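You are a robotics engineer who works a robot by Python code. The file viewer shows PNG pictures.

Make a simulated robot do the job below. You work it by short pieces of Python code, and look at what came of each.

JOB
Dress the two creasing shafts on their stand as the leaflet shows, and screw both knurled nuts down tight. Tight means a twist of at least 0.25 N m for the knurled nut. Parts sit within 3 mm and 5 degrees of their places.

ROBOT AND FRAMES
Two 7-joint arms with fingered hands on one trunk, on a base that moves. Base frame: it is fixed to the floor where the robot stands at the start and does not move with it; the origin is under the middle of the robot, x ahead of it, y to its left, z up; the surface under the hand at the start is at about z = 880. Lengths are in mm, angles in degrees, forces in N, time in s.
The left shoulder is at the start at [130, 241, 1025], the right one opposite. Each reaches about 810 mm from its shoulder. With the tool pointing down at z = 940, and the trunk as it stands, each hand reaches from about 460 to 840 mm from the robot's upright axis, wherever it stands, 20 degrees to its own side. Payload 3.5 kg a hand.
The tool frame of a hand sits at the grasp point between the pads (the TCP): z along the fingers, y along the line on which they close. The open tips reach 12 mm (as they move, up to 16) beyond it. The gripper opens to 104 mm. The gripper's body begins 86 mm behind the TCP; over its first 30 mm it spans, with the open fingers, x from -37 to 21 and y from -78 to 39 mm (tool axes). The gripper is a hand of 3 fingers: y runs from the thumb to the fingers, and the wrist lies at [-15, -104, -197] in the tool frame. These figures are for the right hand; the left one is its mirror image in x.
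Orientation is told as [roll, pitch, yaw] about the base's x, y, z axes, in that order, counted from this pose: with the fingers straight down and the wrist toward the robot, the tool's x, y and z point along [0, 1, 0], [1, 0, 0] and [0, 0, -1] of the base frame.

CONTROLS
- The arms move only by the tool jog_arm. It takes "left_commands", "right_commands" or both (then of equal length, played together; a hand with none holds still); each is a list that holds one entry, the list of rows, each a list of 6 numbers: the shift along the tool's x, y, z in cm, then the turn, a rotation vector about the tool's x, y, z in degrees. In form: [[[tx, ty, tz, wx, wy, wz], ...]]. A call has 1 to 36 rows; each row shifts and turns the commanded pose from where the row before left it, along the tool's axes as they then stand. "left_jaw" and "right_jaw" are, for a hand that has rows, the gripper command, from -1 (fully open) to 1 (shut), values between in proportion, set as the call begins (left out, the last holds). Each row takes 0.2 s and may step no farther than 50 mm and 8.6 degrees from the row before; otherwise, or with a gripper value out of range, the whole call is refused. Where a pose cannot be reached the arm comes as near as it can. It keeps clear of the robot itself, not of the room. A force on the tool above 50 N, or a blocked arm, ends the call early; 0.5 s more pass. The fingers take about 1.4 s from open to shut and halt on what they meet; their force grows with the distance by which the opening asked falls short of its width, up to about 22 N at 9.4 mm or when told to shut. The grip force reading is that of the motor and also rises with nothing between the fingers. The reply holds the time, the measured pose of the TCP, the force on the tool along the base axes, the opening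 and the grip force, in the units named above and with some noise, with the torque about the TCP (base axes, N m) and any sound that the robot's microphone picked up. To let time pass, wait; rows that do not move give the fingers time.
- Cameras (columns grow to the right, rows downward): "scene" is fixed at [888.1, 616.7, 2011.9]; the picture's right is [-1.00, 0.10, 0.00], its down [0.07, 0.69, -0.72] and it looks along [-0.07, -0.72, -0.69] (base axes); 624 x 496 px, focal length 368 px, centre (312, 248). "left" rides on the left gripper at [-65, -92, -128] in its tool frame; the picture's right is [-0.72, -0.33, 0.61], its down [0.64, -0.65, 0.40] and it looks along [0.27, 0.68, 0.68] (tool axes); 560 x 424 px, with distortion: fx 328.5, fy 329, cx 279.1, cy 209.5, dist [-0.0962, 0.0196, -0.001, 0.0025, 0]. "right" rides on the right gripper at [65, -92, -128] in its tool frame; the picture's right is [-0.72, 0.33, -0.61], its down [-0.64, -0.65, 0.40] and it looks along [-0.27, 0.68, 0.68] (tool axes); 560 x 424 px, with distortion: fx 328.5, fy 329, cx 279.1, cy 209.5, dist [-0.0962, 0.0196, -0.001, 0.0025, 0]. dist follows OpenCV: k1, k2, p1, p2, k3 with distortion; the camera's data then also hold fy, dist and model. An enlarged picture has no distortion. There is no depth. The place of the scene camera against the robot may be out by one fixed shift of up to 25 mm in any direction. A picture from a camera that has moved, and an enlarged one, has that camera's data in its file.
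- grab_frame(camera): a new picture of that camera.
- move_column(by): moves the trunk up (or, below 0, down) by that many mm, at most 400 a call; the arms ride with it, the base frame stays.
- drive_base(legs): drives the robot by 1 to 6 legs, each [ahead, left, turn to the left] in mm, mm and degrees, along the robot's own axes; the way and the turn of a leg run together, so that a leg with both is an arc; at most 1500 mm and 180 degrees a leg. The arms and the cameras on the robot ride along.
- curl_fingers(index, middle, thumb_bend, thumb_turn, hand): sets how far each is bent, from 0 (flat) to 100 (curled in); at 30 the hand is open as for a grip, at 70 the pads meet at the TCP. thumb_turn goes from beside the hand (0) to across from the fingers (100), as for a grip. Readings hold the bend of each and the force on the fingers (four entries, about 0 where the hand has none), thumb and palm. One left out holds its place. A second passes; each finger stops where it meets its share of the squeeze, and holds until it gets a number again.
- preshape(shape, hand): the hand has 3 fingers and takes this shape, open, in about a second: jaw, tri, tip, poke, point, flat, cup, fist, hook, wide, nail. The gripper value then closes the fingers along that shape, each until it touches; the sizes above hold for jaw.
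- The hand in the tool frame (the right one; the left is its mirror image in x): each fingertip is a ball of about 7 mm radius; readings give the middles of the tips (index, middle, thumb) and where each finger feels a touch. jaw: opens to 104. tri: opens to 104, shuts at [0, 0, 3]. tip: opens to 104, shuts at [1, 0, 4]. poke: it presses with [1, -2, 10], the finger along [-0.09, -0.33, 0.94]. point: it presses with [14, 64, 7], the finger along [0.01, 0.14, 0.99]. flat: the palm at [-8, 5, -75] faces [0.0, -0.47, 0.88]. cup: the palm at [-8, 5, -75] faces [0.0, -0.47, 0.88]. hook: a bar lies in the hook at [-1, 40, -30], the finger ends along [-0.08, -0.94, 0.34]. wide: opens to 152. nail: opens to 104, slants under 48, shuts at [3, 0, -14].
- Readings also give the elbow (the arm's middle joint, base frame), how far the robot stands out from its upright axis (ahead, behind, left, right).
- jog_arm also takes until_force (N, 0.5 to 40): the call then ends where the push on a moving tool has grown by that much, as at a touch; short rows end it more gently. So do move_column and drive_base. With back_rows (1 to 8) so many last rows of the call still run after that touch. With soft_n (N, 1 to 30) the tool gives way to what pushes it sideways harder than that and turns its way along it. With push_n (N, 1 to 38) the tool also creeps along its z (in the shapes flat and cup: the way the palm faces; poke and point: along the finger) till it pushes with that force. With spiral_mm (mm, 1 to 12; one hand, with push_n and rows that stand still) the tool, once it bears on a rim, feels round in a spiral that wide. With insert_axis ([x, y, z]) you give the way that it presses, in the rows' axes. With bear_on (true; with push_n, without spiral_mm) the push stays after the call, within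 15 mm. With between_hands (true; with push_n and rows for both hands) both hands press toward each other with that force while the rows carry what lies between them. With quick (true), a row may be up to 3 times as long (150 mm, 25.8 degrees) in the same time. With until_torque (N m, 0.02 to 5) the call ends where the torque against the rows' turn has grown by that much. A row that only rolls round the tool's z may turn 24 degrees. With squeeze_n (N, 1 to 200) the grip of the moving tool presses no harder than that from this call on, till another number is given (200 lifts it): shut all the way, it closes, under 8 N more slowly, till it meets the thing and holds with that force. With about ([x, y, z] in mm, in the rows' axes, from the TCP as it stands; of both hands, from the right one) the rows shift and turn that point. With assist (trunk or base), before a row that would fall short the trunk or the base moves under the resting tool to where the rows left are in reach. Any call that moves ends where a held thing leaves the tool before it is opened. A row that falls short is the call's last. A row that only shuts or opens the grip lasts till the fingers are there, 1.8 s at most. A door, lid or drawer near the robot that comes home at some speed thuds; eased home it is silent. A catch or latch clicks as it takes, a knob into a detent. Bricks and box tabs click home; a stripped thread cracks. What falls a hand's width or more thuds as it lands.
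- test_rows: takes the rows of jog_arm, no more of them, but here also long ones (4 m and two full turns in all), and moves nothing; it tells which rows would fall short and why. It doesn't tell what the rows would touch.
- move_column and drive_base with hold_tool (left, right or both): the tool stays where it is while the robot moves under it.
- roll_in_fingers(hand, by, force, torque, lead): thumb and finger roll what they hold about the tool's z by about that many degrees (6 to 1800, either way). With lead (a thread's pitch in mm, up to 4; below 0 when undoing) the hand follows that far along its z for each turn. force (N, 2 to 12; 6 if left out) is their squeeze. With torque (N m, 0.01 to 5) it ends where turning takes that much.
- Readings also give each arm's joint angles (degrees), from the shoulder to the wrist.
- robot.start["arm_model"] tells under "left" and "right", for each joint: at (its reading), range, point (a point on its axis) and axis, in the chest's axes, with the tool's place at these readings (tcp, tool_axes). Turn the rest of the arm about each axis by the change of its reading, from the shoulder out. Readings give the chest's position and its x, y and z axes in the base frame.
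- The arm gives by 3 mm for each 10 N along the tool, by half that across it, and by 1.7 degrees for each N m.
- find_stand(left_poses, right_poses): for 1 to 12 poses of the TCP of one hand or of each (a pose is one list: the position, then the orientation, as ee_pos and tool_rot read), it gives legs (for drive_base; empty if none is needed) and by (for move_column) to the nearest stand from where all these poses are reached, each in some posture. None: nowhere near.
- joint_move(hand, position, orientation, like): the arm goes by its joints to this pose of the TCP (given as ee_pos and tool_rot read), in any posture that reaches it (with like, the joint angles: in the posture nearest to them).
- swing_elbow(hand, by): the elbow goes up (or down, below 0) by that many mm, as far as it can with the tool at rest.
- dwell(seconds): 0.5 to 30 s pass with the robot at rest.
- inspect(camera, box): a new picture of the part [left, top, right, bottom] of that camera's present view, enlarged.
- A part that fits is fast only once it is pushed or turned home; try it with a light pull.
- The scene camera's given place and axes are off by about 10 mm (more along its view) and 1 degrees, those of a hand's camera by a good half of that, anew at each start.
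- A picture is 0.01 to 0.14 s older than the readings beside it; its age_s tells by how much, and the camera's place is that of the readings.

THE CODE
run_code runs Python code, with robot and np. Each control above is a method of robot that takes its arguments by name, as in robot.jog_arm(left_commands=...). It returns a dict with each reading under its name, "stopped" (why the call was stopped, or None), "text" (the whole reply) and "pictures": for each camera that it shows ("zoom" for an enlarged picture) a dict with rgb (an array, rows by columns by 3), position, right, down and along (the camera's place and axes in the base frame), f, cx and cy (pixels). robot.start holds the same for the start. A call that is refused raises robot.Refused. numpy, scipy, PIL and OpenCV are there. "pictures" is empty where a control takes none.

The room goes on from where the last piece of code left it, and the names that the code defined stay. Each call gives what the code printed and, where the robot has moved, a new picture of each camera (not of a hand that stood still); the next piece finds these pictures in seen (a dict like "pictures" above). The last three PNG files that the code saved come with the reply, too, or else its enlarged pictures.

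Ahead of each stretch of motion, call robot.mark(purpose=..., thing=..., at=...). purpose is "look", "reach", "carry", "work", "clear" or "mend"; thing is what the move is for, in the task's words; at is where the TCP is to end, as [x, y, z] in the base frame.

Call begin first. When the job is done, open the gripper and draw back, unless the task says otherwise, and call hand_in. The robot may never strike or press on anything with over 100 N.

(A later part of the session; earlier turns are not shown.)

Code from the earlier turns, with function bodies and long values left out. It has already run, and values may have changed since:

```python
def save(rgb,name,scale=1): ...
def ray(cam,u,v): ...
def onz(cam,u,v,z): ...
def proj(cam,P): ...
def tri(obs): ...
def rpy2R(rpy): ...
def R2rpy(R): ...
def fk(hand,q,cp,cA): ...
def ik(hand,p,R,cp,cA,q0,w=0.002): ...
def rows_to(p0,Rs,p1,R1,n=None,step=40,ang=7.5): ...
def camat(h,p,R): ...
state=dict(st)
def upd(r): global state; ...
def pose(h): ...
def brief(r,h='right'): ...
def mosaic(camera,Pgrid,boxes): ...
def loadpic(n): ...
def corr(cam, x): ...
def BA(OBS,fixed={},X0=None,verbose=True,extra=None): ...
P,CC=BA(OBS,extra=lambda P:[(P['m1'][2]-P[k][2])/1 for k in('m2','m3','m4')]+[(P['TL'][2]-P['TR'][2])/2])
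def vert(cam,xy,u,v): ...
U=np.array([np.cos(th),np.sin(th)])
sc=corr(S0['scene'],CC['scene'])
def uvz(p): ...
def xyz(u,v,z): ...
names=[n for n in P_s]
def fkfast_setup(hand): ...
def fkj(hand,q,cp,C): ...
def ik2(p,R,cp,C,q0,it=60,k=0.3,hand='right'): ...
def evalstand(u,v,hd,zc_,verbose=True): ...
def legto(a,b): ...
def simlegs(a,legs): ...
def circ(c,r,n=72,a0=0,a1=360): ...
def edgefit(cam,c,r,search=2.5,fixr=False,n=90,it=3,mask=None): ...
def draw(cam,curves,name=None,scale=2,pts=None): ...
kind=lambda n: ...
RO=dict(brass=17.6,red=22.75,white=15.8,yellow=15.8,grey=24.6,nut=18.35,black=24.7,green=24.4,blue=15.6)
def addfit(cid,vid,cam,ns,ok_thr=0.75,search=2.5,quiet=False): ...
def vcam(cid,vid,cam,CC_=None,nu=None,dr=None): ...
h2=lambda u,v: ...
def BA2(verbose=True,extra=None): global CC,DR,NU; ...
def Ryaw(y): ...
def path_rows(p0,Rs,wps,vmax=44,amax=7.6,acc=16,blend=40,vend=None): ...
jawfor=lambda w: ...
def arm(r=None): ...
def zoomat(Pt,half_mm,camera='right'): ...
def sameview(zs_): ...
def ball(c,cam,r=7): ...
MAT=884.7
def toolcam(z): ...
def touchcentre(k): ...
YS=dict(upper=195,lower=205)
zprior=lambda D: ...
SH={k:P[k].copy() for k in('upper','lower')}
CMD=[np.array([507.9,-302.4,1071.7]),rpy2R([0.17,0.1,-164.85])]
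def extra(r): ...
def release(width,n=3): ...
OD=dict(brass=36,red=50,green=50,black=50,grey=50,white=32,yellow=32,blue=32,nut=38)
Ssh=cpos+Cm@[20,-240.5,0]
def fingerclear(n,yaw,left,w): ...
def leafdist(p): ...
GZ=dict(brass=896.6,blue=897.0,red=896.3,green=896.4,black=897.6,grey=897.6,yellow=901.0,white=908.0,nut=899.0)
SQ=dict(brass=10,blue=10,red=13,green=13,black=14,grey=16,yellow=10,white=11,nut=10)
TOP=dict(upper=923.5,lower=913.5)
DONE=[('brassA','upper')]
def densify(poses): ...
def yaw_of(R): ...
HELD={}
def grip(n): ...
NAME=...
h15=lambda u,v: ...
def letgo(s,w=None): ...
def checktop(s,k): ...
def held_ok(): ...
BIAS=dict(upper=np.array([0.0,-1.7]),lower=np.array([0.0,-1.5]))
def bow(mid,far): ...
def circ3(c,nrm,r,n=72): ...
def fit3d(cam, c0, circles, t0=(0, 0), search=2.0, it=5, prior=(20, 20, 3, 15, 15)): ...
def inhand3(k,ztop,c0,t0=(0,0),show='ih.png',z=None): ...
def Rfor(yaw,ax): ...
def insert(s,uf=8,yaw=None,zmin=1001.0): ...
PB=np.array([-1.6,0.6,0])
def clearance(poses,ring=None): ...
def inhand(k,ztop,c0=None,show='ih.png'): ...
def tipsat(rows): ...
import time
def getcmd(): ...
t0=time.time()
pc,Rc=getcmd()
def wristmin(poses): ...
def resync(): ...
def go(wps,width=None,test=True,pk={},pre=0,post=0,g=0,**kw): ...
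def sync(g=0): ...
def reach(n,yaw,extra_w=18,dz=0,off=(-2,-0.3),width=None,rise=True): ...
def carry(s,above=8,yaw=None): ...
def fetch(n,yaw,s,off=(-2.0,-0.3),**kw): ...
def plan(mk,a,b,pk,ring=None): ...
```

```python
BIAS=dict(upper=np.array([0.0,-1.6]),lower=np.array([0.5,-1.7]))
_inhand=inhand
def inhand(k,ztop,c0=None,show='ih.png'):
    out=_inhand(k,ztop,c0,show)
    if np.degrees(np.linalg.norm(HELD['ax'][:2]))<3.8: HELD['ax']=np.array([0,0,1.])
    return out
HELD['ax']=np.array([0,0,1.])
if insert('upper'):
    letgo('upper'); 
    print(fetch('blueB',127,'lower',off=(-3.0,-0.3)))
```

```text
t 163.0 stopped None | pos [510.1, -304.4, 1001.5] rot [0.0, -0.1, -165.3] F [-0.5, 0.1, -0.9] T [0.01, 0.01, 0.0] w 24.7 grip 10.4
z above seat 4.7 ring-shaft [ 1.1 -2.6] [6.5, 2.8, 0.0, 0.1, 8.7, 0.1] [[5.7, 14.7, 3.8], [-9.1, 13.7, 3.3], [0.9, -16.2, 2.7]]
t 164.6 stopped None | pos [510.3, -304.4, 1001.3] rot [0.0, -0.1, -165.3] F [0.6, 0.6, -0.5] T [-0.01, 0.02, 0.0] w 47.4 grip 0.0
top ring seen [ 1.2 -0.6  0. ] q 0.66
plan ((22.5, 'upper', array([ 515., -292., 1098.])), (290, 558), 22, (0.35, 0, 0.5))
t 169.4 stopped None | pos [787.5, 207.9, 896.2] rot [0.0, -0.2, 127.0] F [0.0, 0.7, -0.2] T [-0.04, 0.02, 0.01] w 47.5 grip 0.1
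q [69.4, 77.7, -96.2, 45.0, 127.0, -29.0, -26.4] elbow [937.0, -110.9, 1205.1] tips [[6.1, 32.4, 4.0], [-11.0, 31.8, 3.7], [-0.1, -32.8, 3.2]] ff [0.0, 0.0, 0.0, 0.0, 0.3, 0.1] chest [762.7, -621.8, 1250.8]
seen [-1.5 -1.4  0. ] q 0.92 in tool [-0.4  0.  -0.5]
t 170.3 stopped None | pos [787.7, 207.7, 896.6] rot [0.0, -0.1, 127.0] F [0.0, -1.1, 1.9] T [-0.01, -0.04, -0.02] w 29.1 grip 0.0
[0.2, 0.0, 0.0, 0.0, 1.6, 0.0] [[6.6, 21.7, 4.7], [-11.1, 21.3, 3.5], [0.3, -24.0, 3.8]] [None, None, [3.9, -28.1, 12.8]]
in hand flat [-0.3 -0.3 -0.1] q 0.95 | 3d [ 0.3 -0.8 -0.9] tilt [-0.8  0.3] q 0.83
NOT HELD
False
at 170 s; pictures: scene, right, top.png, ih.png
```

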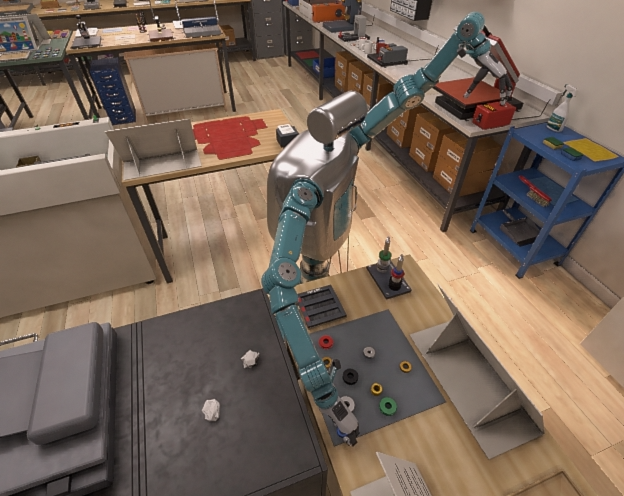

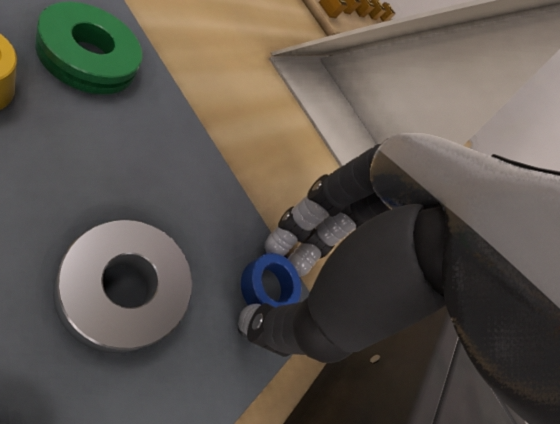

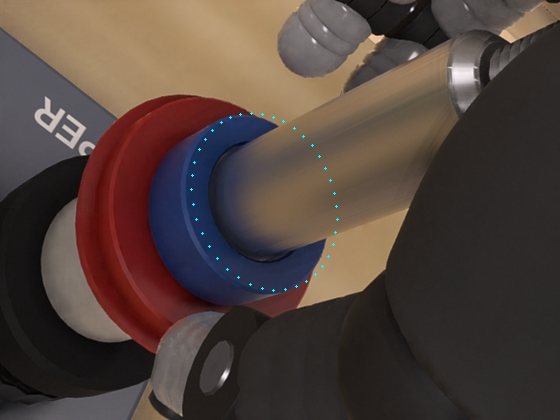

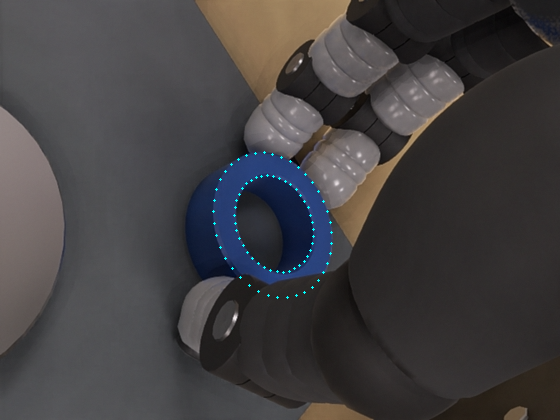

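```python
def grip(n,up=0.0):
    k=kind(n); rows=[[0,0,-up/10,0,0,0]]+[[0.]*6]*(3 if up else 1)
    r=upd(robot.jog_arm(right_commands=[rows],right_jaw=1.0,squeeze_n=SQ[k])); CMD[0]=CMD[0]+CMD[1]@[0,0,-up]
    if r['right_finger_force']<0.7*SQ[k]: r=upd(robot.jog_arm(right_commands=[[[0.]*6]*3]))
    state['right_touch']=r.get('right_touch'); brief(r); extra(r); print(r['right_finger forces'],r['right_fingertips'],r.get('right_touch'))
    zt=r['right_ee_pos'][2]-P[n][2]
    ih,q,_=inhand(k,zt)
    HELD.update(n=n,k=k,ztop=zt,zbot=r['right_ee_pos'][2]-MAT,ih=ih,q=q)
grip('blueB',up=1.5)
if held_ok(): carry('lower')
```

```text
t 171.4 stopped None | pos [786.0, 207.9, 898.4] rot [0.0, -0.2, 127.0] F [-0.6, -0.1, -0.9] T [-0.04, -0.02, 0.01] w 23.1 grip 7.5
[4.5, 2.8, 0.0, 0.0, 6.8, 0.0] [[6.7, 19.5, 3.8], [-10.5, 18.9, 3.8], [0.4, -20.9, 2.9]] [[5.3, 14.4, 4.5], [-9.8, 13.4, 3.9], [-1.8, -15.9, 3.1]]
in hand flat [-1.8  1.1  1.7] q 0.90 | 3d [-0.1 -0.9 -1.4] tilt [-3.1 -2.3] q 0.84
Traceback (most recent call last):
  File "code54", line 11, in <module>
    if held_ok(): carry('lower')
                  ~~~~~^^^^^^^^^
  File "code51", line 42, in carry
    wps=plan(mk,h,p,pk,ring=(OD[k]/2,HELD['zbot']))
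  File "code52", line 13, in plan
    print('plan',best[2:]); return best[1]
                 ~~~~^^^^
TypeError: 'NoneType' object is not subscriptable
at 171 s; pictures: scene, right, ih.png
```

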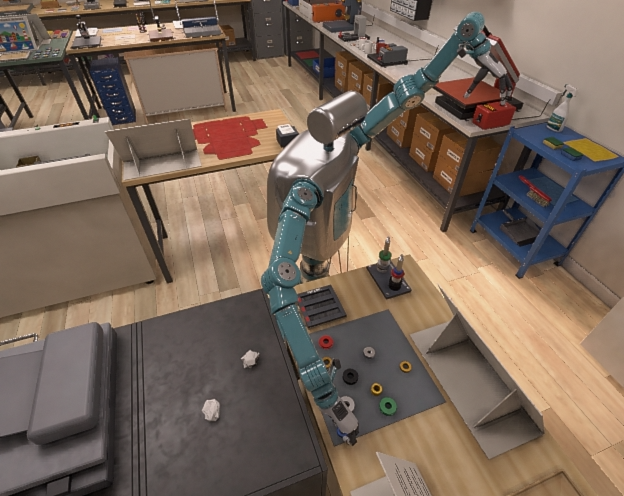

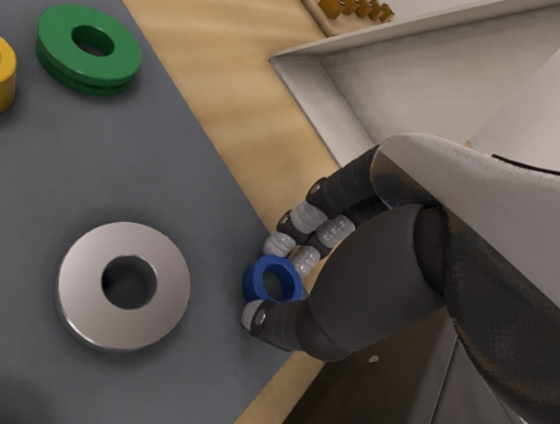

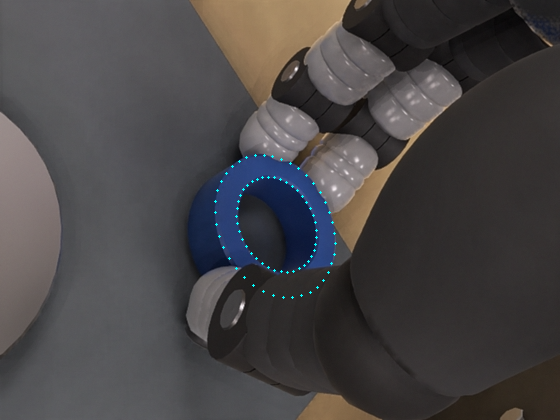

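```python
YS['lower']=215
def plan(mk,a,b,pk,ring=None):
    d=(b-a)[:2]; L=np.linalg.norm(d); best=None; w0=wristmin([(CMD[0],CMD[1])])[0]
    for f in(0.25,0.35,0.5,0.65):
        for du in(-120,-90,-60,-30,0,30,60):
            for fr in(0.5,0.35,0.2,0.05):
                wps=mk(a[:2]+d*f+U*du,fr); rows,poses=path_rows(CMD[0],CMD[1],wps,**pk); wm=wristmin(poses)
                if wm[0]<min(248,w0+2): continue
                cost=len(rows)+abs(du)*0.02+(0.5-fr)*2+max(0,262-wm[0])*0.1
                if best is not None and cost>=best[0]: continue
                c=clearance(densify(poses),ring); cost+=max(0,30-c[0])*0.15
                if c[0]>15 and (best is None or cost<best[0]): best=(cost,wps,c,wm,len(rows),(f,du,fr))
    print('plan',best[2:]); return best[1]
HELD.update(ztop=0.7,zbot=12.7); HELD['ih']=inhand('blue',0.7)[0]
carry('lower')
```

```text
in hand flat [-1.4  0.4  0.7] q 0.85 | 3d [ 0.  -1.1 -1.7] tilt [-3.1 -2.7] q 0.83
plan ((30.0, 'lower', array([ 541., -389., 1113.])), (259, 554), 22, (0.65, 0, 0.5))
t 176.2 stopped None | pos [537.0, -401.3, 1089.6] rot [0.1, -0.1, -145.1] F [0.3, -0.5, -0.6] T [0.0, 0.02, 0.03] w 24.6 grip 7.1
[4.0, 2.6, 0.1, 0.0, 6.3, 0.0] [[4.6, 14.4, 3.8], [-9.6, 13.7, 3.9], [-1.7, -16.7, 3.6]] [785.3, -110.6, 1256.7]
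in hand flat [-1.8  0.6  0.7] q 0.92 | 3d [-0.1 -1.4 -2.2] tilt [-2.  -1.8] q 0.85
ring - shaft [ 0.6 -1.   6.4] meas-cmd [ 0.7 -0.4 -1.6]
at 176 s; pictures: scene, right, ih.png
```

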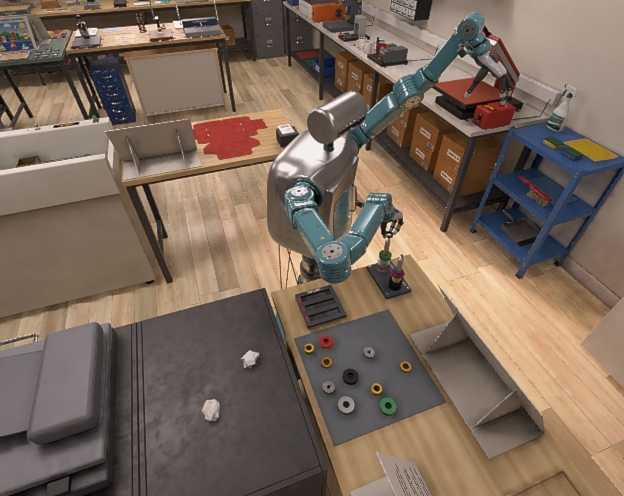

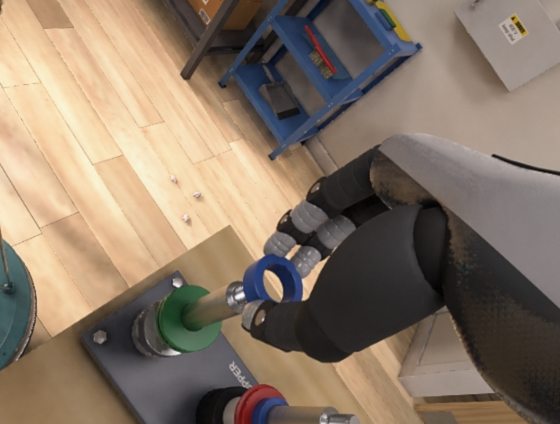

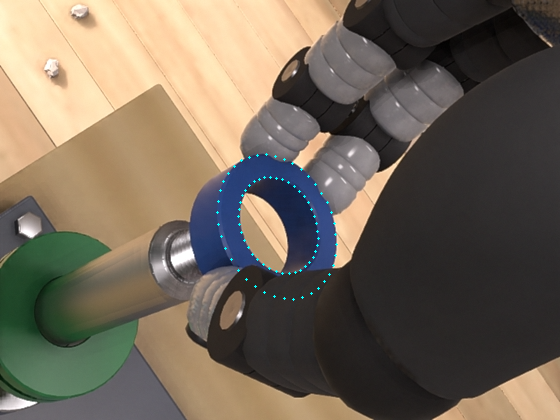

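```python
cr=corr(seen['right'],CC['right']); scr=np.array([onz(cr,u,v,10) for u,v in[(174,179),(197,195),(186,218)]]); print(scr,[uvz(p) for p in scr],proj(sc,scr))
HELD['ax']=np.array([0,0,1.])
if insert('lower'):
    letgo('lower'); 
    GZ['green']=896.9; GZ['red']=896.9; GZ['brass']=897.0
    print(fetch('greenB',145,'upper'))
```

```text
[[ -71.5 -969.3   10. ]
 [-152.9 -876.2   10. ]
 [ -57.2 -780.3   10. ]] [array([-315.2, -919.4,   10. ]), array([-370.3, -808.7,   10. ]), array([-253.3, -740.3,   10. ])] [[433.3 291. ]
 [449.5 300.8]
 [440.5 313.4]]
t 180.4 stopped None | pos [537.0, -403.1, 1001.1] rot [0.0, -0.1, -145.2] F [-2.1, 0.0, 0.2] T [0.01, 0.06, 0.01] w 24.1 grip 6.5
z above seat 4.9 ring-shaft [ 0.6 -2.8] [4.9, 3.4, 0.0, 0.1, 6.3, 0.0] [[4.6, 14.8, 4.0], [-9.0, 13.5, 3.7], [-0.7, -15.5, 3.6]]
t 181.9 stopped None | pos [537.6, -402.3, 1000.8] rot [0.1, -0.1, -145.2] F [0.0, 0.6, 0.2] T [0.0, 0.02, -0.03] w 48.3 grip 0.0
top ring seen [2.2 0.9 0. ] q 0.69
plan ((25.6, 'lower', array([ 540., -386., 1104.])), (261, 543), 22, (0.5, 0, 0.5))
t 186.8 stopped None | pos [641.5, 152.0, 897.1] rot [-0.1, 0.0, 145.2] F [-0.1, -0.2, -0.6] T [0.01, -0.02, 0.0] w 70.2 grip 0.1
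q [70.2, 68.9, -86.4, 53.0, 108.4, -33.0, -21.1] elbow [893.9, -103.4, 1193.0] tips [[5.6, 39.5, 3.2], [-10.2, 40.7, 4.2], [0.2, -41.1, 3.6]] ff [0.0, 0.0, 0.0, 0.1, 0.0, 0.0] chest [762.9, -621.7, 1251.7]
seen [-0.6 -0.1  0. ] q 0.90 in tool [-0.8 -1.5 -1.7]
t 188.7 stopped None | pos [641.5, 152.0, 897.1] rot [-0.1, 0.0, 145.2] F [-1.0, 0.0, -0.3] T [0.03, 0.01, 0.0] w 40.3 grip 12.6
[8.4, 4.1, 0.1, 0.0, 12.4, 0.0] [[6.2, 25.3, 4.4], [-11.5, 23.6, 3.8], [0.0, -32.8, 2.2]] [[6.6, 20.6, 4.0], [-9.1, 18.6, 3.7], [-0.2, -27.4, 3.1]]
in hand flat [ 1.4 -3.6 -1.7] q 0.93 | 3d [ 2.6 -4.8 -3.6] tilt [-0.6  0. ] q 0.83
plan ((29.9, 'upper', array([ 511., -291., 1113.])), (299, 540), 18, (0.5, 30, 0.5))
t 192.8 stopped None | pos [505.8, -302.8, 1090.6] rot [0.0, 0.0, -165.0] F [0.0, -0.6, -0.3] T [-0.01, 0.01, -0.01] w 39.4 grip 12.9
[8.1, 4.4, 0.0, 0.1, 12.3, 0.0] [[5.3, 20.2, 4.3], [-9.1, 19.1, 4.7], [-0.5, -28.4, 3.0]] [830.4, -101.1, 1255.2]
in hand flat [ 1.4 -3.9 -1.7] q 0.93 | 3d [ 2.3 -4.9 -3.2] tilt [-0.2 -0. ] q 0.83
ring - shaft [-0.1 -0.3  7.7] meas-cmd [-0.4  0.3 -0.3]
True
at 193 s; pictures: scene, right, top.png, ih.png
```

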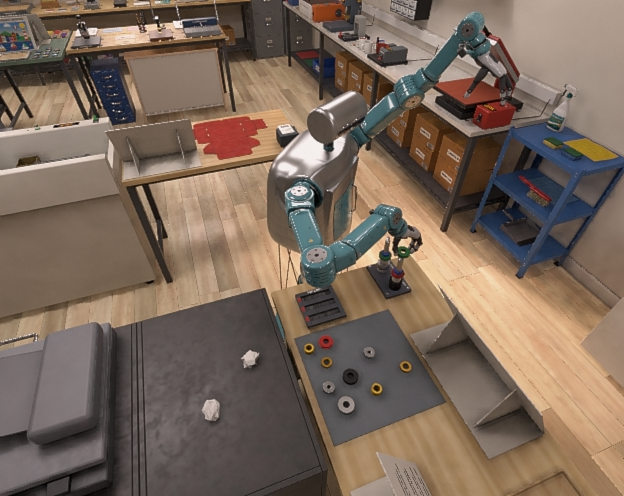

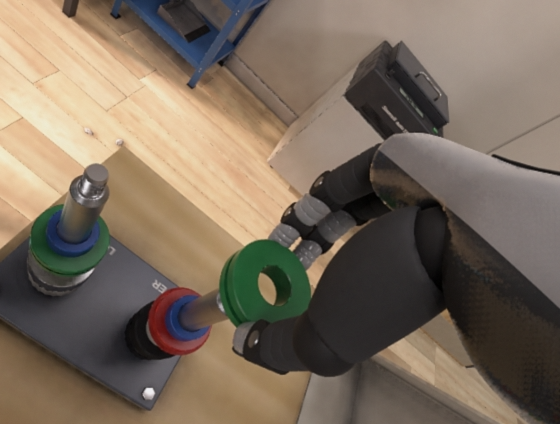

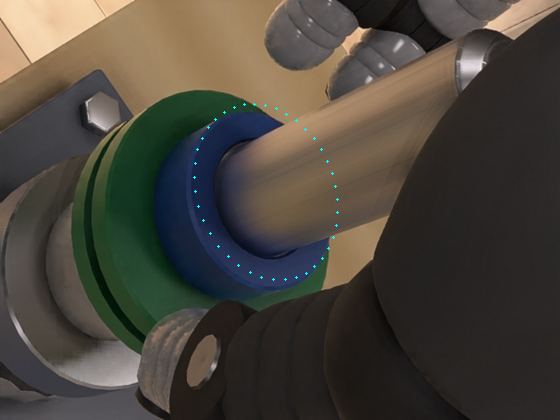

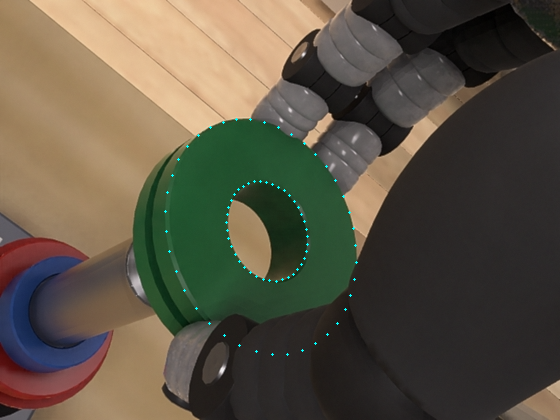

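```python
print(TOP)
if insert('upper'):
    letgo('upper',w=72); 
    print(fetch('redB',150,'lower'))
```

```text
{'upper': 995.5, 'lower': 995.5}
t 197.0 stopped None | pos [504.9, -303.8, 1006.3] rot [0.0, 0.0, -165.0] F [-0.2, 0.7, -0.5] T [0.02, -0.04, -0.02] w 39.4 grip 12.2
z above seat -1.6 ring-shaft [-1.  -1.3] [8.8, 4.2, 0.1, 0.1, 12.8, 0.0] [[5.6, 19.6, 3.9], [-8.2, 18.7, 3.9], [0.0, -28.3, 2.9]]
t 198.5 stopped None | pos [504.7, -303.7, 1006.3] rot [0.0, 0.0, -165.0] F [0.7, 0.0, -0.2] T [0.02, 0.03, 0.0] w 72.1 grip 0.1
top ring seen [ 1.1 -0.4  0. ] q 0.63
plan ((25.9, 'upper', array([ 522., -292., 1106.])), (256, 320), 18, (0.65, 0, 0.35))
t 202.5 stopped None | pos [801.0, -83.7, 894.9] rot [0.3, -0.1, 149.9] F [-0.3, 0.0, 0.5] T [0.02, 0.03, -0.02] w 68.6 grip 0.1
q [98.5, 122.0, -125.7, 124.4, 58.3, -27.8, 15.7] elbow [1117.5, -239.6, 1222.5] tips [[6.1, 41.2, 4.1], [-11.4, 41.2, 3.9], [-0.7, -41.6, 3.3]] ff [0.0, 0.4, 0.0, 0.1, 0.0, 0.0] chest [762.6, -619.6, 1250.0]
seen [0.7 1.2 0. ] q 0.82 in tool [-2.8 -1.6 -3.7]
t 204.2 stopped None | pos [801.0, -83.7, 895.1] rot [0.3, -0.1, 149.9] F [0.3, 1.2, 0.3] T [-0.01, 0.01, -0.01] w 43.3 grip 13.3
[7.2, 3.4, 0.1, 0.1, 10.3, 0.0] [[5.3, 27.4, 3.3], [-11.1, 29.2, 4.0], [0.0, -31.8, 3.2]] [[3.6, 24.6, 4.3], [-11.2, 23.2, 3.6], [-0.3, -25.6, 2.5]]
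in hand flat [ 0.2 -1.4 -3.5] q 0.95 | 3d [ 0.8 -2.2 -4.6] tilt [-0.4 -1.2] q 0.86
plan ((29.9, 'lower', array([ 538., -388., 1111.])), (262, 315), 17, (0.65, -120, 0.2))
t 206.0 stopped stopped in row 7 (right hand): the held thing left the tool; the commanded pose is now the measured one | pos [724.6, -139.0, 1027.5] rot [-0.3, 0.0, 169.1] F [0.5, -0.9, 0.5] T [0.01, 0.02, 0.03] w 17.0 grip 0.1
resync [ 723.8 -138.  1026. ] [ -0.2   0.1 169.2]
  >> heard: thud
  >> stopped in row 7 (right hand): the held thing left the tool; the commanded pose is now the measured one
[0.0, 0.0, 0.0, 0.1, 0.1, 0.0] None [1098.7, -212.5, 1247.9]
in hand flat [ 1.8  0.9 -3.5] q 0.67 | 3d [ 1.8  0.6 -3.5] tilt [0.4 2.8] q 0.46
ring - shaft [188.5 258.6 -53.4] meas-cmd [ 0.8 -1.   1.5]
False
at 206 s; pictures: scene, right, top.png, ih.png
```

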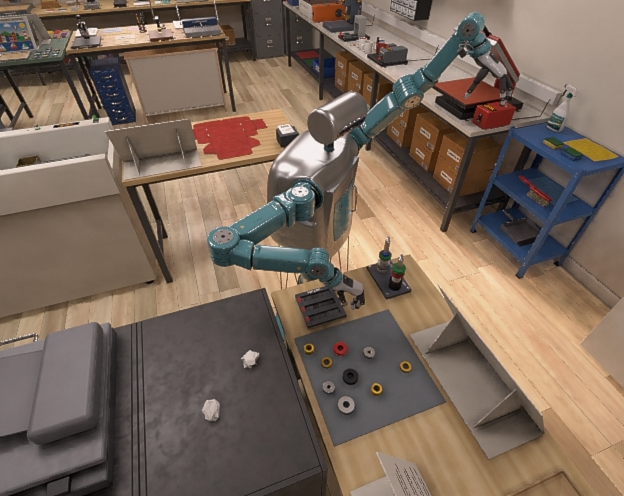

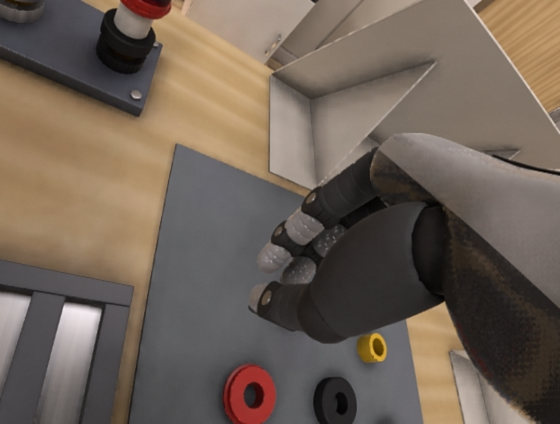

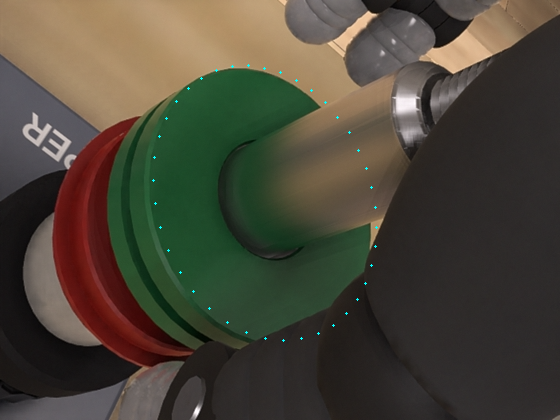

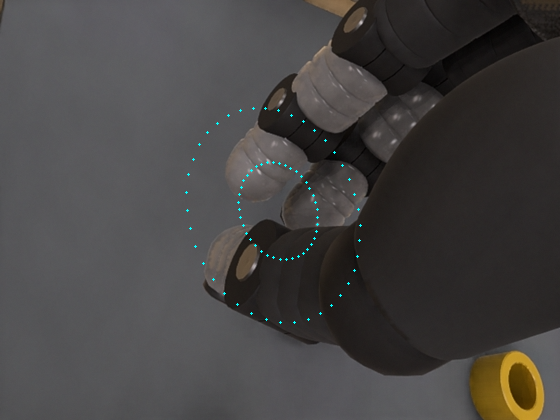

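```python
z=robot.inspect(camera='scene',box=[290,300,450,450])['pictures']['zoom']; save(z['rgb'],'m.png',1.3)
cr=corr(seen['right'],CC['right']); g0=onz(cr,253,395,898.6); print(g0)
z1=zoomat(g0,35); c1=vcam('right','n',z1); a,_,_,q=edgefit(c1,g0,10.4,search=3,fixr=True); x,n_,q3=fit3d(c1,a,[(0,10.4,0),(0,22.75,0)],search=1.2,prior=(20,20,0.3,10,10)); print('hand',a,q,x,q3)
draw(c1,[circ(a,10.4,30)[0],circ(a,22.75,40)[0]],'t.png',1)
z2=zoomat(g0,35,'scene'); c2=vcam('scene','scene',z2); b,_,_,q=edgefit(c2,a,10.4,search=3,fixr=True); print('scene',b,q)
draw(c2,[circ(b,10.4,30)[0],circ(b,22.75,40)[0]],'t2.png',1)
for n in names:
    if n not in [d[0] for d in DONE] and n!='redB':
        zz=zoomat(P[n],35,'scene'); cc=vcam('scene','scene',zz); e,_,_,q=edgefit(cc,P[n]-PB,6.3 if kind(n)=='nut' else 10.4,search=2.5,fixr=True); print(n,e-P[n]+PB,'%.2f'%q)
```

```text
[757.8 -55.5 898.6]
hand [757.7 -54.7 898.6] 0.9222222222222223 [757.8 -54.8 898.8   0.3  -0.6] 0.9236111111111112
scene [759.6 -54.1 898.6] 1.0
yellowA [-0.  -0.1  0. ] 1.00
nutA [-0.1 -0.1  0. ] 1.00
brassC [-0. -0.  0.] 0.98
brassD [-0.  0.  0.] 0.89
blackB [-0.  -0.3  0. ] 0.81
nutB [-0.1 -0.   0. ] 1.00
yellowB [-0.  0.  0.] 0.97
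greyB [-0.1 -0.   0. ] 0.92
at 206 s; pictures: m.png, t.png, t2.png
```

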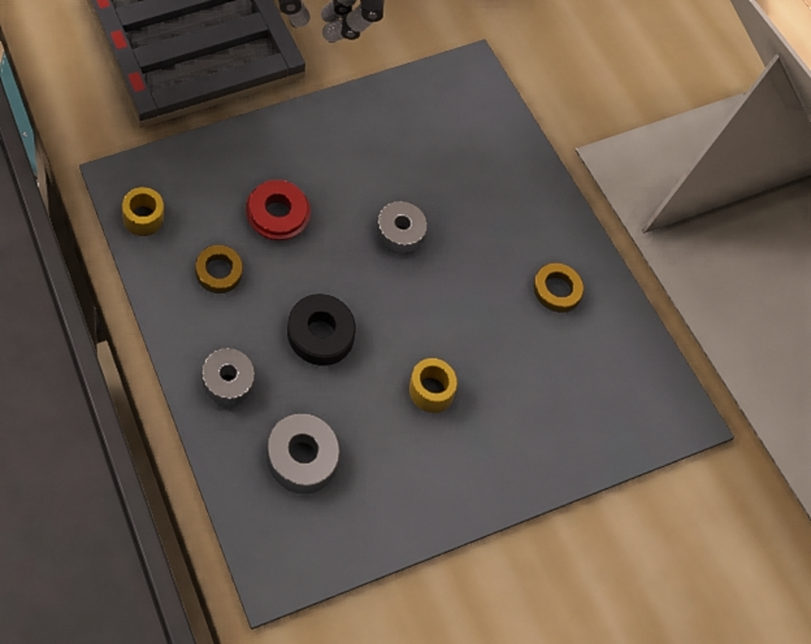

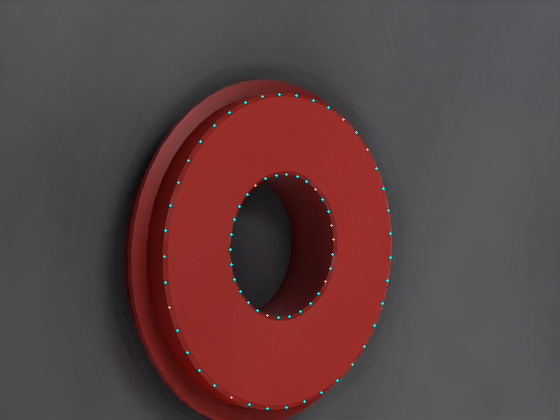

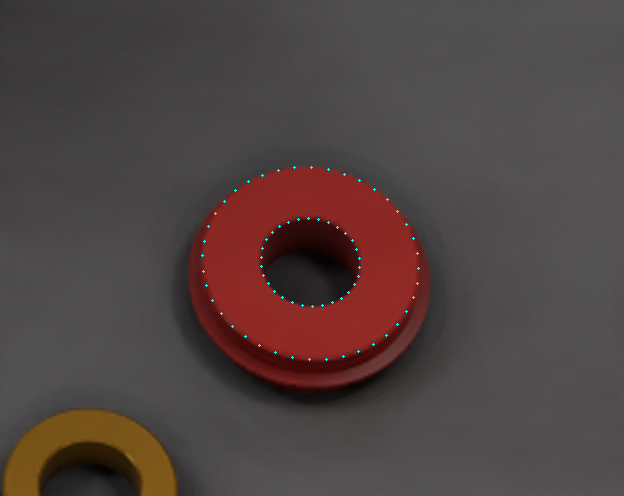

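```python
P['redB']=np.array([758.0,-54.3,898.6]); GZ['red']=899.6
R=Ryaw(160); g=np.r_[P['redB'][:2],GZ['red']]-R@np.array([-2.0,-0.5,0])
robot.mark(purpose='mend',thing='red creasing wheel that slipped',at=[float(x) for x in g])
r=go([(g+[0,0,75],160,45),(g,160)],width=68,pk=dict(acc=12,vend=5,vmax=30)); arm()
def look(n):
    k=kind(n); z=zoomat(P[n],32); cc=vcam('right','n',z); a,_,_,q=edgefit(cc,P[n],6.3 if k=='nut' else 10.4,search=3.5,fixr=True,it=4)
    pm,Rm=pose('right'); t=Rm.T@(a-pm); print('seen',a-P[n],'q %.2f'%q,'in tool',t); return t
t=look('redB')
up=GZ['red']-0.3-pose('right')[0][2]
grip('redB',up=float(up) if abs(up)>0.8 else 0.0)
```

```text
t 208.7 stopped None | pos [755.4, -55.5, 899.3] rot [0.2, 0.2, 160.1] F [0.0, -0.6, -0.2] T [-0.01, 0.0, -0.03] w 68.8 grip 0.0
q [89.4, 108.5, -117.0, 115.4, 76.7, -23.0, 0.1] elbow [1074.1, -183.8, 1243.4] tips [[6.0, 40.9, 4.5], [-11.1, 41.0, 4.0], [0.4, -42.1, 3.5]] ff [0.0, 0.0, 0.0, 0.0, 0.0, 0.0] chest [763.3, -621.7, 1250.1]
seen [0.3 1.8 0. ] q 0.96 in tool [-3.8 -1.7  0.7]
t 210.4 stopped None | pos [755.2, -55.2, 899.3] rot [0.2, 0.2, 160.1] F [0.6, -0.1, -0.4] T [0.0, 0.0, 0.02] w 43.5 grip 13.2
[5.0, 4.0, 0.1, 0.1, 9.0, 0.0] [[6.3, 26.0, 3.4], [-11.0, 25.6, 3.5], [-0.3, -33.4, 2.6]] [[4.7, 22.8, 3.9], [-9.0, 21.2, 3.7], [0.8, -27.1, 2.9]]
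in hand flat [-1.  -2.4  0.7] q 0.90 | 3d [-0.5 -2.9 -0.1] tilt [0.1 0.3] q 0.81
at 210 s; pictures: scene, right, ih.png
```

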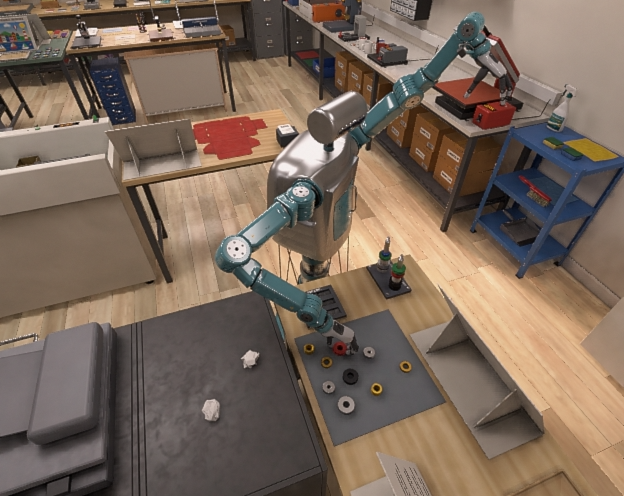

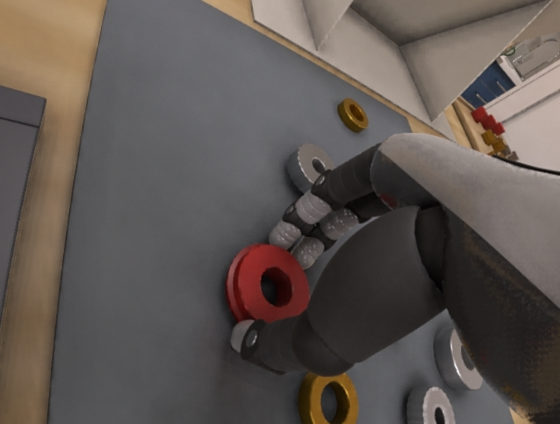

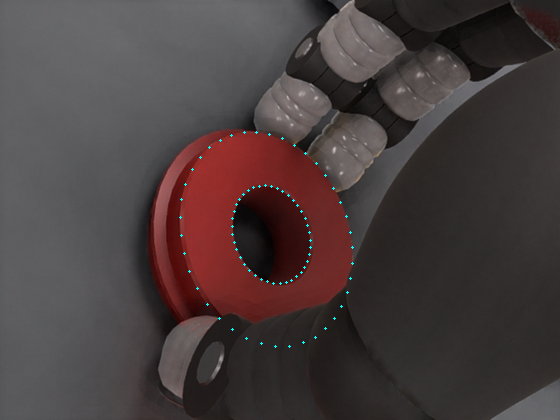

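```python
p=CMD[0].copy()
robot.mark(purpose='carry',thing='red creasing wheel onto the LOWER shaft',at=[535.,-401.,1010.])
r=go([(p+[0,0,24],160)],pk=dict(acc=6,vmax=8),post=2); extra(r); print(r['right_finger forces'],r['right_fingertips'],r.get('right_touch'))
ih,q,_=inhand('red',HELD['ztop'])
```

```text
t 211.8 stopped None | pos [757.5, -56.0, 922.9] rot [0.2, 0.2, 160.2] F [-0.7, -1.1, -0.9] T [0.0, 0.02, -0.01] w 41.7 grip 12.9
[7.1, 5.6, 0.0, 0.0, 12.1, 0.1] [[6.3, 26.0, 3.4], [-11.0, 25.6, 3.5], [-0.3, -33.4, 2.6]] [[5.4, 22.1, 2.9], [-8.2, 21.1, 3.9], [1.8, -27.8, 3.4]]
in hand flat [-0.8 -2.5  0.7] q 0.90 | 3d [ 0.1 -3.5 -0.8] tilt [ 1.2 -0.3] q 0.85
at 212 s; pictures: scene, right, ih.png
```

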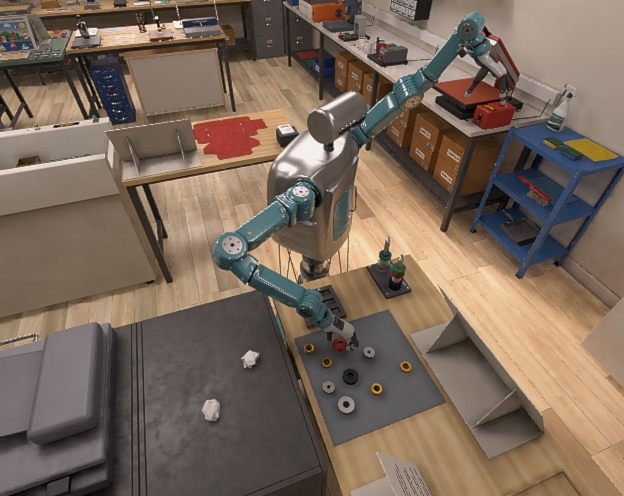

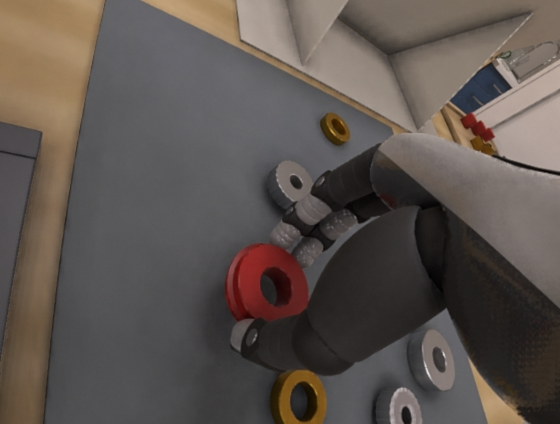

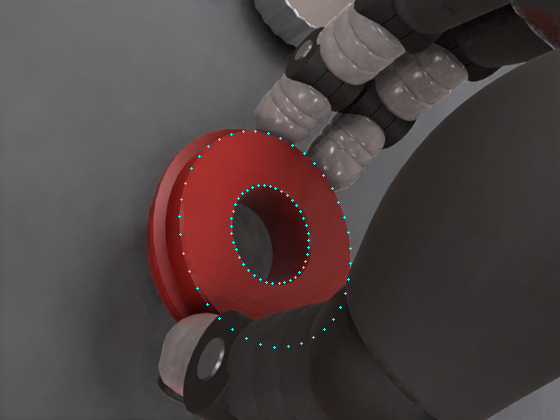

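```python
def carry(s,above=8,yaw=None,vmax=36,lift=75):
    k=HELD['k']; yaw=YS[s] if yaw is None else yaw; R=Ryaw(yaw); ih=HELD['ih']; p=CMD[0]; y0=yaw_of(CMD[1]); pk=dict(acc=9,vend=7,vmax=vmax,amax=6)
    h=SH[s]-R@np.r_[ih[:2],0]+np.r_[BIAS[s]*0.5,HELD['zbot']+above]; zc_=max(h[2]+22,SH[s][2]+HELD['zbot']+32)
    mk=lambda mid,fr:[(p+[0,0,lift],y0,35),(np.r_[mid,zc_],yaw+(y0-yaw)*fr,70),(np.r_[h[:2],zc_],yaw,18),(h,yaw)]
    wps=plan(mk,h,p,pk,ring=(OD[k]/2,HELD['zbot']))
    robot.mark(purpose='carry',thing=NAME[k]+' onto the '+s.upper()+' shaft',at=[float(h[0]),float(h[1]),float(max(1001,TOP[s]+HELD['zbot']))])
    r=go(wps,pk=pk); extra(r); print(r['right_finger forces'],r.get('right_touch'),r['right_elbow'])
    if r['stopped']: raise RuntimeError('stopped')
    ih2,q,z=inhand(k,HELD['ztop'],ih[:2]); HELD['ih0']=ih
    if q>0.55: HELD['ih']=ih2
    HELD['q']=q
    pm,Rm=pose('right'); print('ring - shaft',(pm+Rm@np.r_[HELD['ih'][:2],HELD['zbot']]-SH[s]),'meas-cmd',pm-CMD[0])
HELD['ih']=ih
carry('lower',lift=55)
```

```text
plan ((30.0, 'lower', array([ 540., -390., 1115.])), (261, 346), 18, (0.5, -30, 0.2))
t 215.7 stopped None | pos [535.1, -403.6, 1094.3] rot [-0.3, 0.0, -145.0] F [-1.0, 0.0, -0.3] T [0.0, -0.02, 0.02] w 41.6 grip 12.6
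[6.9, 5.3, 0.0, 0.0, 11.8, 0.0] [[4.9, 21.9, 4.3], [-9.1, 21.1, 4.7], [2.0, -26.5, 3.6]] [784.3, -109.0, 1274.5]
in hand flat [-0.7 -2.4  0.7] q 0.93 | 3d [-0.2 -3.  -0.2] tilt [ 0.8 -0.1] q 0.84
ring - shaft [ 1.8 -2.4  9.2] meas-cmd [ 1.5 -1.4  1.2]
at 216 s; pictures: scene, right, ih.png
```

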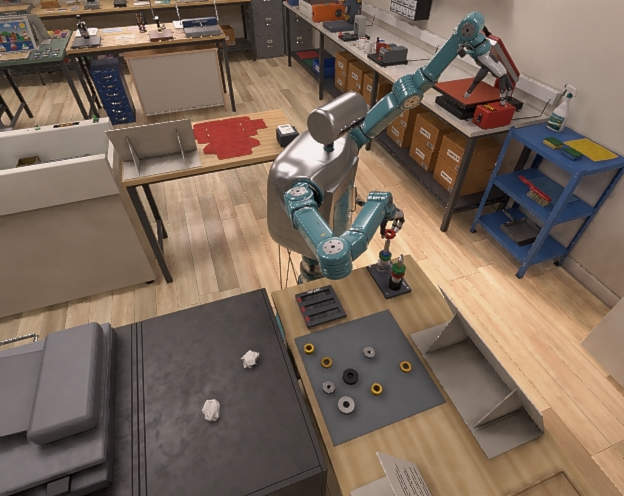

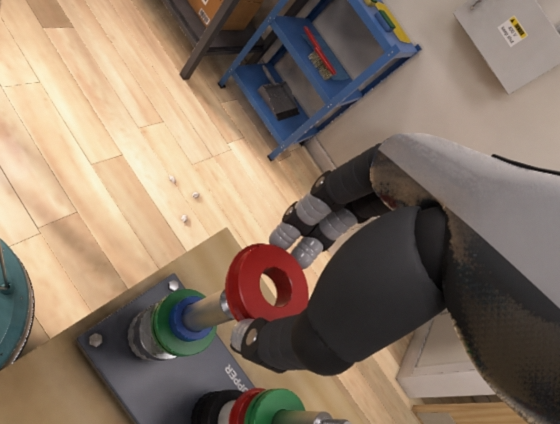

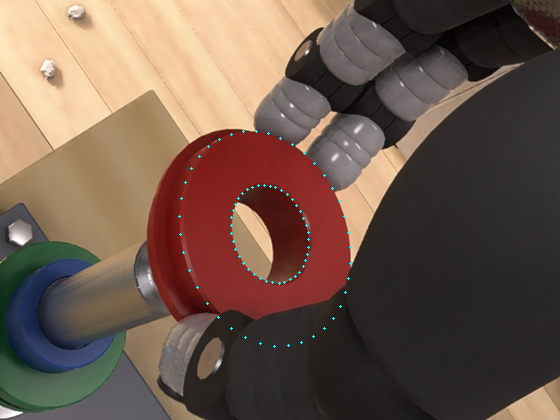

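```python
def insert(s,uf=7,yaw=None,zmin=1001.0,over=3.5):
    k=HELD['k']; yaw=YS[s] if yaw is None else yaw; ax=HELD.get('ax',np.array([0,0,1.])); R=Rfor(yaw,ax)
    b=R@(HELD['ih']+ax*(HELD['zbot']-HELD['ztop'])); zb=-b[2]
    c=SH[s]-b+np.r_[BIAS[s],0]
    zseat=TOP[s]+zb; zend=max(zmin,zseat-over); zgoal=max(zmin+.5,zseat)
    for att in range(3):
        z1=min(CMD[0][2]-min(4,(CMD[0][2]-zend)/2),SH[s][2]+zb+2)
        r=go([(np.r_[c[:2],z1],R,2),(np.r_[c[:2],zend],R)],pk=dict(acc=4,vmax=5,amax=2.0,vend=1.0),until_force=uf); 
        pm,Rm=pose('right'); F=np.array(r['right_ft_force']); extra(r) if not r['stopped'] else None
        print('z above seat %.1f'%(pm[2]-zseat),'ring-shaft',(pm+Rm@R.T@b-SH[s])[:2],r['right_finger forces'],r.get('right_touch'))
        if pm[2]<zgoal+3: return True
        if pm[2]-zb>SH[s][2]-4 or F[2]>9 or not held_ok(): return False
        c[:2]+=np.clip(F[:2]*0.35,-2,2)
    return False
def grip(n,up=0.0):
    k=kind(n); rows=[[0,0,-up/10,0,0,0]]+[[0.]*6]*(6 if up else 1)
    r=upd(robot.jog_arm(right_commands=[rows],right_jaw=1.0,squeeze_n=SQ[k])); CMD[0]=CMD[0]+CMD[1]@[0,0,-up]
    for i in range(2):
        if r['right_finger forces'][4]<0.7*SQ[k]: r=upd(robot.jog_arm(right_commands=[[[0.]*6]*2]))
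    state['right_touch']=r.get('right_touch'); brief(r); extra(r); print(r['right_finger forces'],r['right_fingertips'],r.get('right_touch'))
    zt=r['right_ee_pos'][2]-P[n][2]
    ih,q,_=inhand(k,zt)
    HELD.update(n=n,k=k,ztop=zt,zbot=r['right_ee_pos'][2]-MAT,ih=ih,q=q)
def fetch(n,yaw,s,off=(-2.0,-0.3),**kw):
    t,q=reach(n,yaw,off=off,**kw)
    if np.linalg.norm(t[:2]-off)>4.5 or t[0]>0.8: print('OFF'); return False
    up=GZ[kind(n)]-pose('right')[0][2]
    grip(n,up=float(up) if (up>0.8 and GZ[kind(n)]<900) else 0.0)
    f=state['right_finger forces']
    if not held_ok() or min(f[0],f[1])<1.5 or abs(HELD['ih'][0])>3.5: print('GRIP DOUBTFUL'); return False
    carry(s); 
    return held_ok() and np.linalg.norm(HELD['ih']-HELD['ih0'])<2 and HELD['q']>0.7
if insert('lower'):
    letgo('lower',w=72); 
    print(fetch('yellowB',138,'upper',off=(-3.0,-0.3)))
```

```text
t 220.0 stopped None | pos [533.0, -402.9, 1006.5] rot [-0.3, 0.0, -145.0] F [0.2, -0.7, -0.7] T [-0.05, 0.01, 0.01] w 41.7 grip 13.3
z above seat -3.6 ring-shaft [-0.3 -1.7] [7.5, 5.5, 0.0, 0.0, 12.4, 0.0] [[6.3, 21.4, 3.7], [-9.8, 21.2, 2.8], [1.8, -28.2, 2.8]]
t 221.4 stopped None | pos [533.4, -402.9, 1006.3] rot [-0.3, 0.0, -145.0] F [-1.2, 0.8, -0.1] T [0.04, -0.03, -0.03] w 72.7 grip 0.2
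top ring seen [ 1.9 -0.9  0. ] q 0.46
plan ((26.6, 'lower', array([ 539., -384., 1106.])), (262, 479), 21, (0.5, 0, 0.5))
t 226.0 stopped None | pos [663.2, 97.3, 900.0] rot [0.2, 0.3, 138.2] F [-0.2, -0.6, 0.1] T [0.01, -0.02, 0.02] w 50.0 grip 0.0
q [82.2, 81.3, -104.3, 80.7, 78.4, -27.2, 21.6] elbow [952.3, -112.6, 1224.7] tips [[6.1, 31.6, 4.7], [-10.7, 31.7, 4.0], [0.2, -32.8, 3.4]] ff [0.0, 0.0, 0.0, 0.0, 0.0, 0.1] chest [762.3, -619.9, 1250.4]
seen [-0.   0.9  0. ] q 0.89 in tool [-5.1 -1.6 -4.7]
t 227.8 stopped None | pos [663.1, 97.3, 900.3] rot [0.2, 0.3, 138.2] F [-0.7, -0.2, 0.4] T [0.02, 0.01, 0.02] w 26.3 grip 10.0
[5.1, 3.1, 0.1, 0.0, 8.0, 0.1] [[6.2, 18.1, 4.0], [-10.7, 19.3, 3.0], [0.3, -21.4, 3.2]] [[3.2, 13.2, 4.0], [-10.6, 14.1, 2.9], [-0.4, -16.0, 3.3]]
in hand flat [-2.6 -0.1 -4.4] q 0.90 | 3d [-2.5 -0.1 -4.4] tilt [-1.8 -0.4] q 0.87
plan ((31.0, 'upper', array([ 517., -290., 1117.])), (294, 476), 19, (0.25, 0, 0.35))
t 232.1 stopped None | pos [510.3, -306.2, 1092.8] rot [-0.1, -0.2, -164.8] F [0.7, 0.1, 0.6] T [-0.04, 0.0, -0.02] w 25.1 grip 9.5
[5.2, 3.2, 0.1, 0.1, 8.1, 0.0] [[3.8, 12.8, 4.1], [-10.8, 13.8, 4.5], [-1.2, -16.0, 2.9]] [834.3, -101.6, 1265.5]
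in hand flat [-2.6 -0.5 -4.4] q 0.90 | 3d [-2.6 -0.4 -4.3] tilt [-0.6 -0.4] q 0.85
ring - shaft [ 0.1 -0.7  6.7] meas-cmd [-0.3 -0.  -1.3]
True
at 232 s; pictures: scene, right, top.png, ih.png
```

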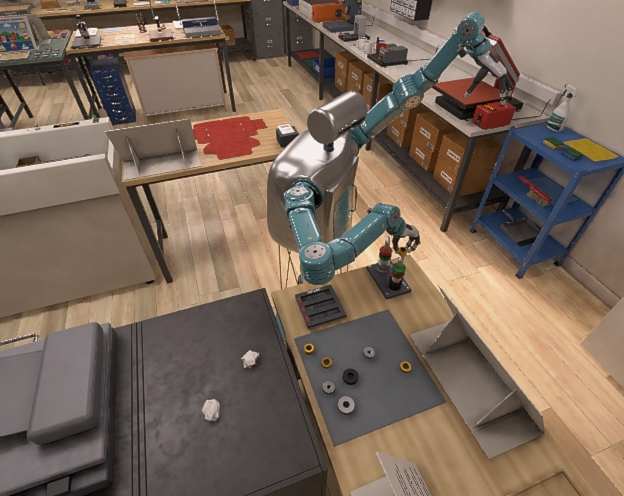

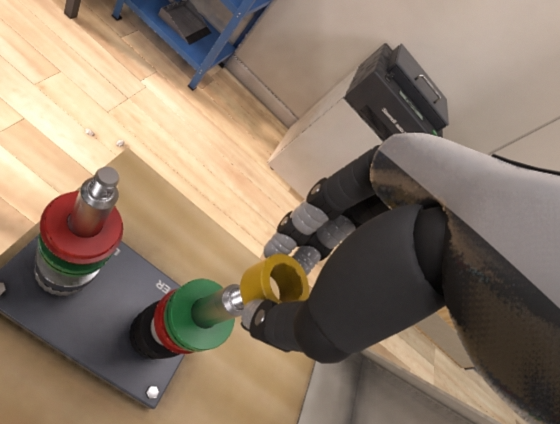

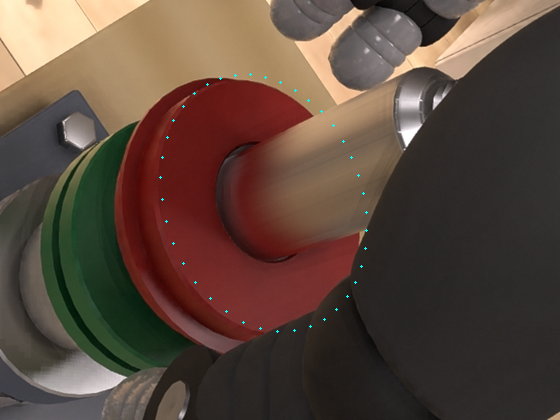

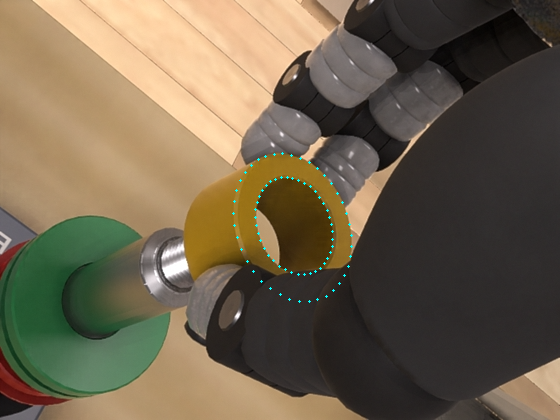

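```python
def stacktop(s,k,z0,camera='scene'):
    c0=np.r_[P[s][:2],z0]; z=zoomat(c0,40,camera); cc=vcam(camera,'scene' if camera=='scene' else 'n',z); best=[]
    for dz in np.arange(-8,4.1,1.0):
        a,_,_,q=edgefit(cc,c0+[0,0,dz],RO[k],search=1.5,fixr=True,it=2); best.append((round(q,2),round(z0+dz,1),(a-c0)[:2].round(1)))
    return best,z,cc
for cam_ in('scene','right'):
  for s,k in(('upper','green'),('lower','red')):
    b,z,cc=stacktop(s,k,1009.5,cam_); print(cam_,s,[x for x in b if x[0]>0.6 and np.linalg.norm(x[2])<1.2])
z=robot.inspect(camera='scene',box=[365,232,420,300])['pictures']['zoom']; cc=vcam('scene','scene',z)
draw(cc,[circ(np.r_[P['upper'][:2],1009.5],24.4,40)[0],circ(np.r_[P['lower'][:2],1009.5],22.75,40)[0],circ(np.r_[P['lower'][:2],1070.5],4.8,12)[0]],'t.png',2);
```

```text
scene upper [(np.float64(0.62), np.float64(1001.5), array([0.1, 0.2])), (np.float64(0.61), np.float64(1002.5), array([0.5, 1. ]))]
scene lower [(np.float64(0.67), np.float64(1001.5), array([-0. , -0.1])), (np.float64(0.76), np.float64(1002.5), array([0.3, 0.7])), (np.float64(0.79), np.float64(1006.5), array([-0.2, -0.9])), (np.float64(0.79), np.float64(1007.5), array([0.2, 0.1])), (np.float64(0.79), np.float64(1008.5), array([0.5, 1. ]))]
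right upper [(np.float64(0.61), np.float64(1004.5), array([ 0.9, -0.4])), (np.float64(0.62), np.float64(1008.5), array([-0.2, -0.2])), (np.float64(0.77), np.float64(1009.5), array([ 0.4, -0.3])), (np.float64(0.79), np.float64(1010.5), array([ 1. , -0.5]))]
right lower [(np.float64(0.63), np.float64(1002.5), array([-0.2, -0.1])), (np.float64(0.66), np.float64(1003.5), array([0.1, 0.1])), (np.float64(0.64), np.float64(1004.5), array([0.4, 0.3])), (np.float64(0.62), np.float64(1005.5), array([0.6, 0.4])), (np.float64(0.67), np.float64(1007.5), array([-0.6, -0.8]))]
at 232 s; pictures: t.png
```

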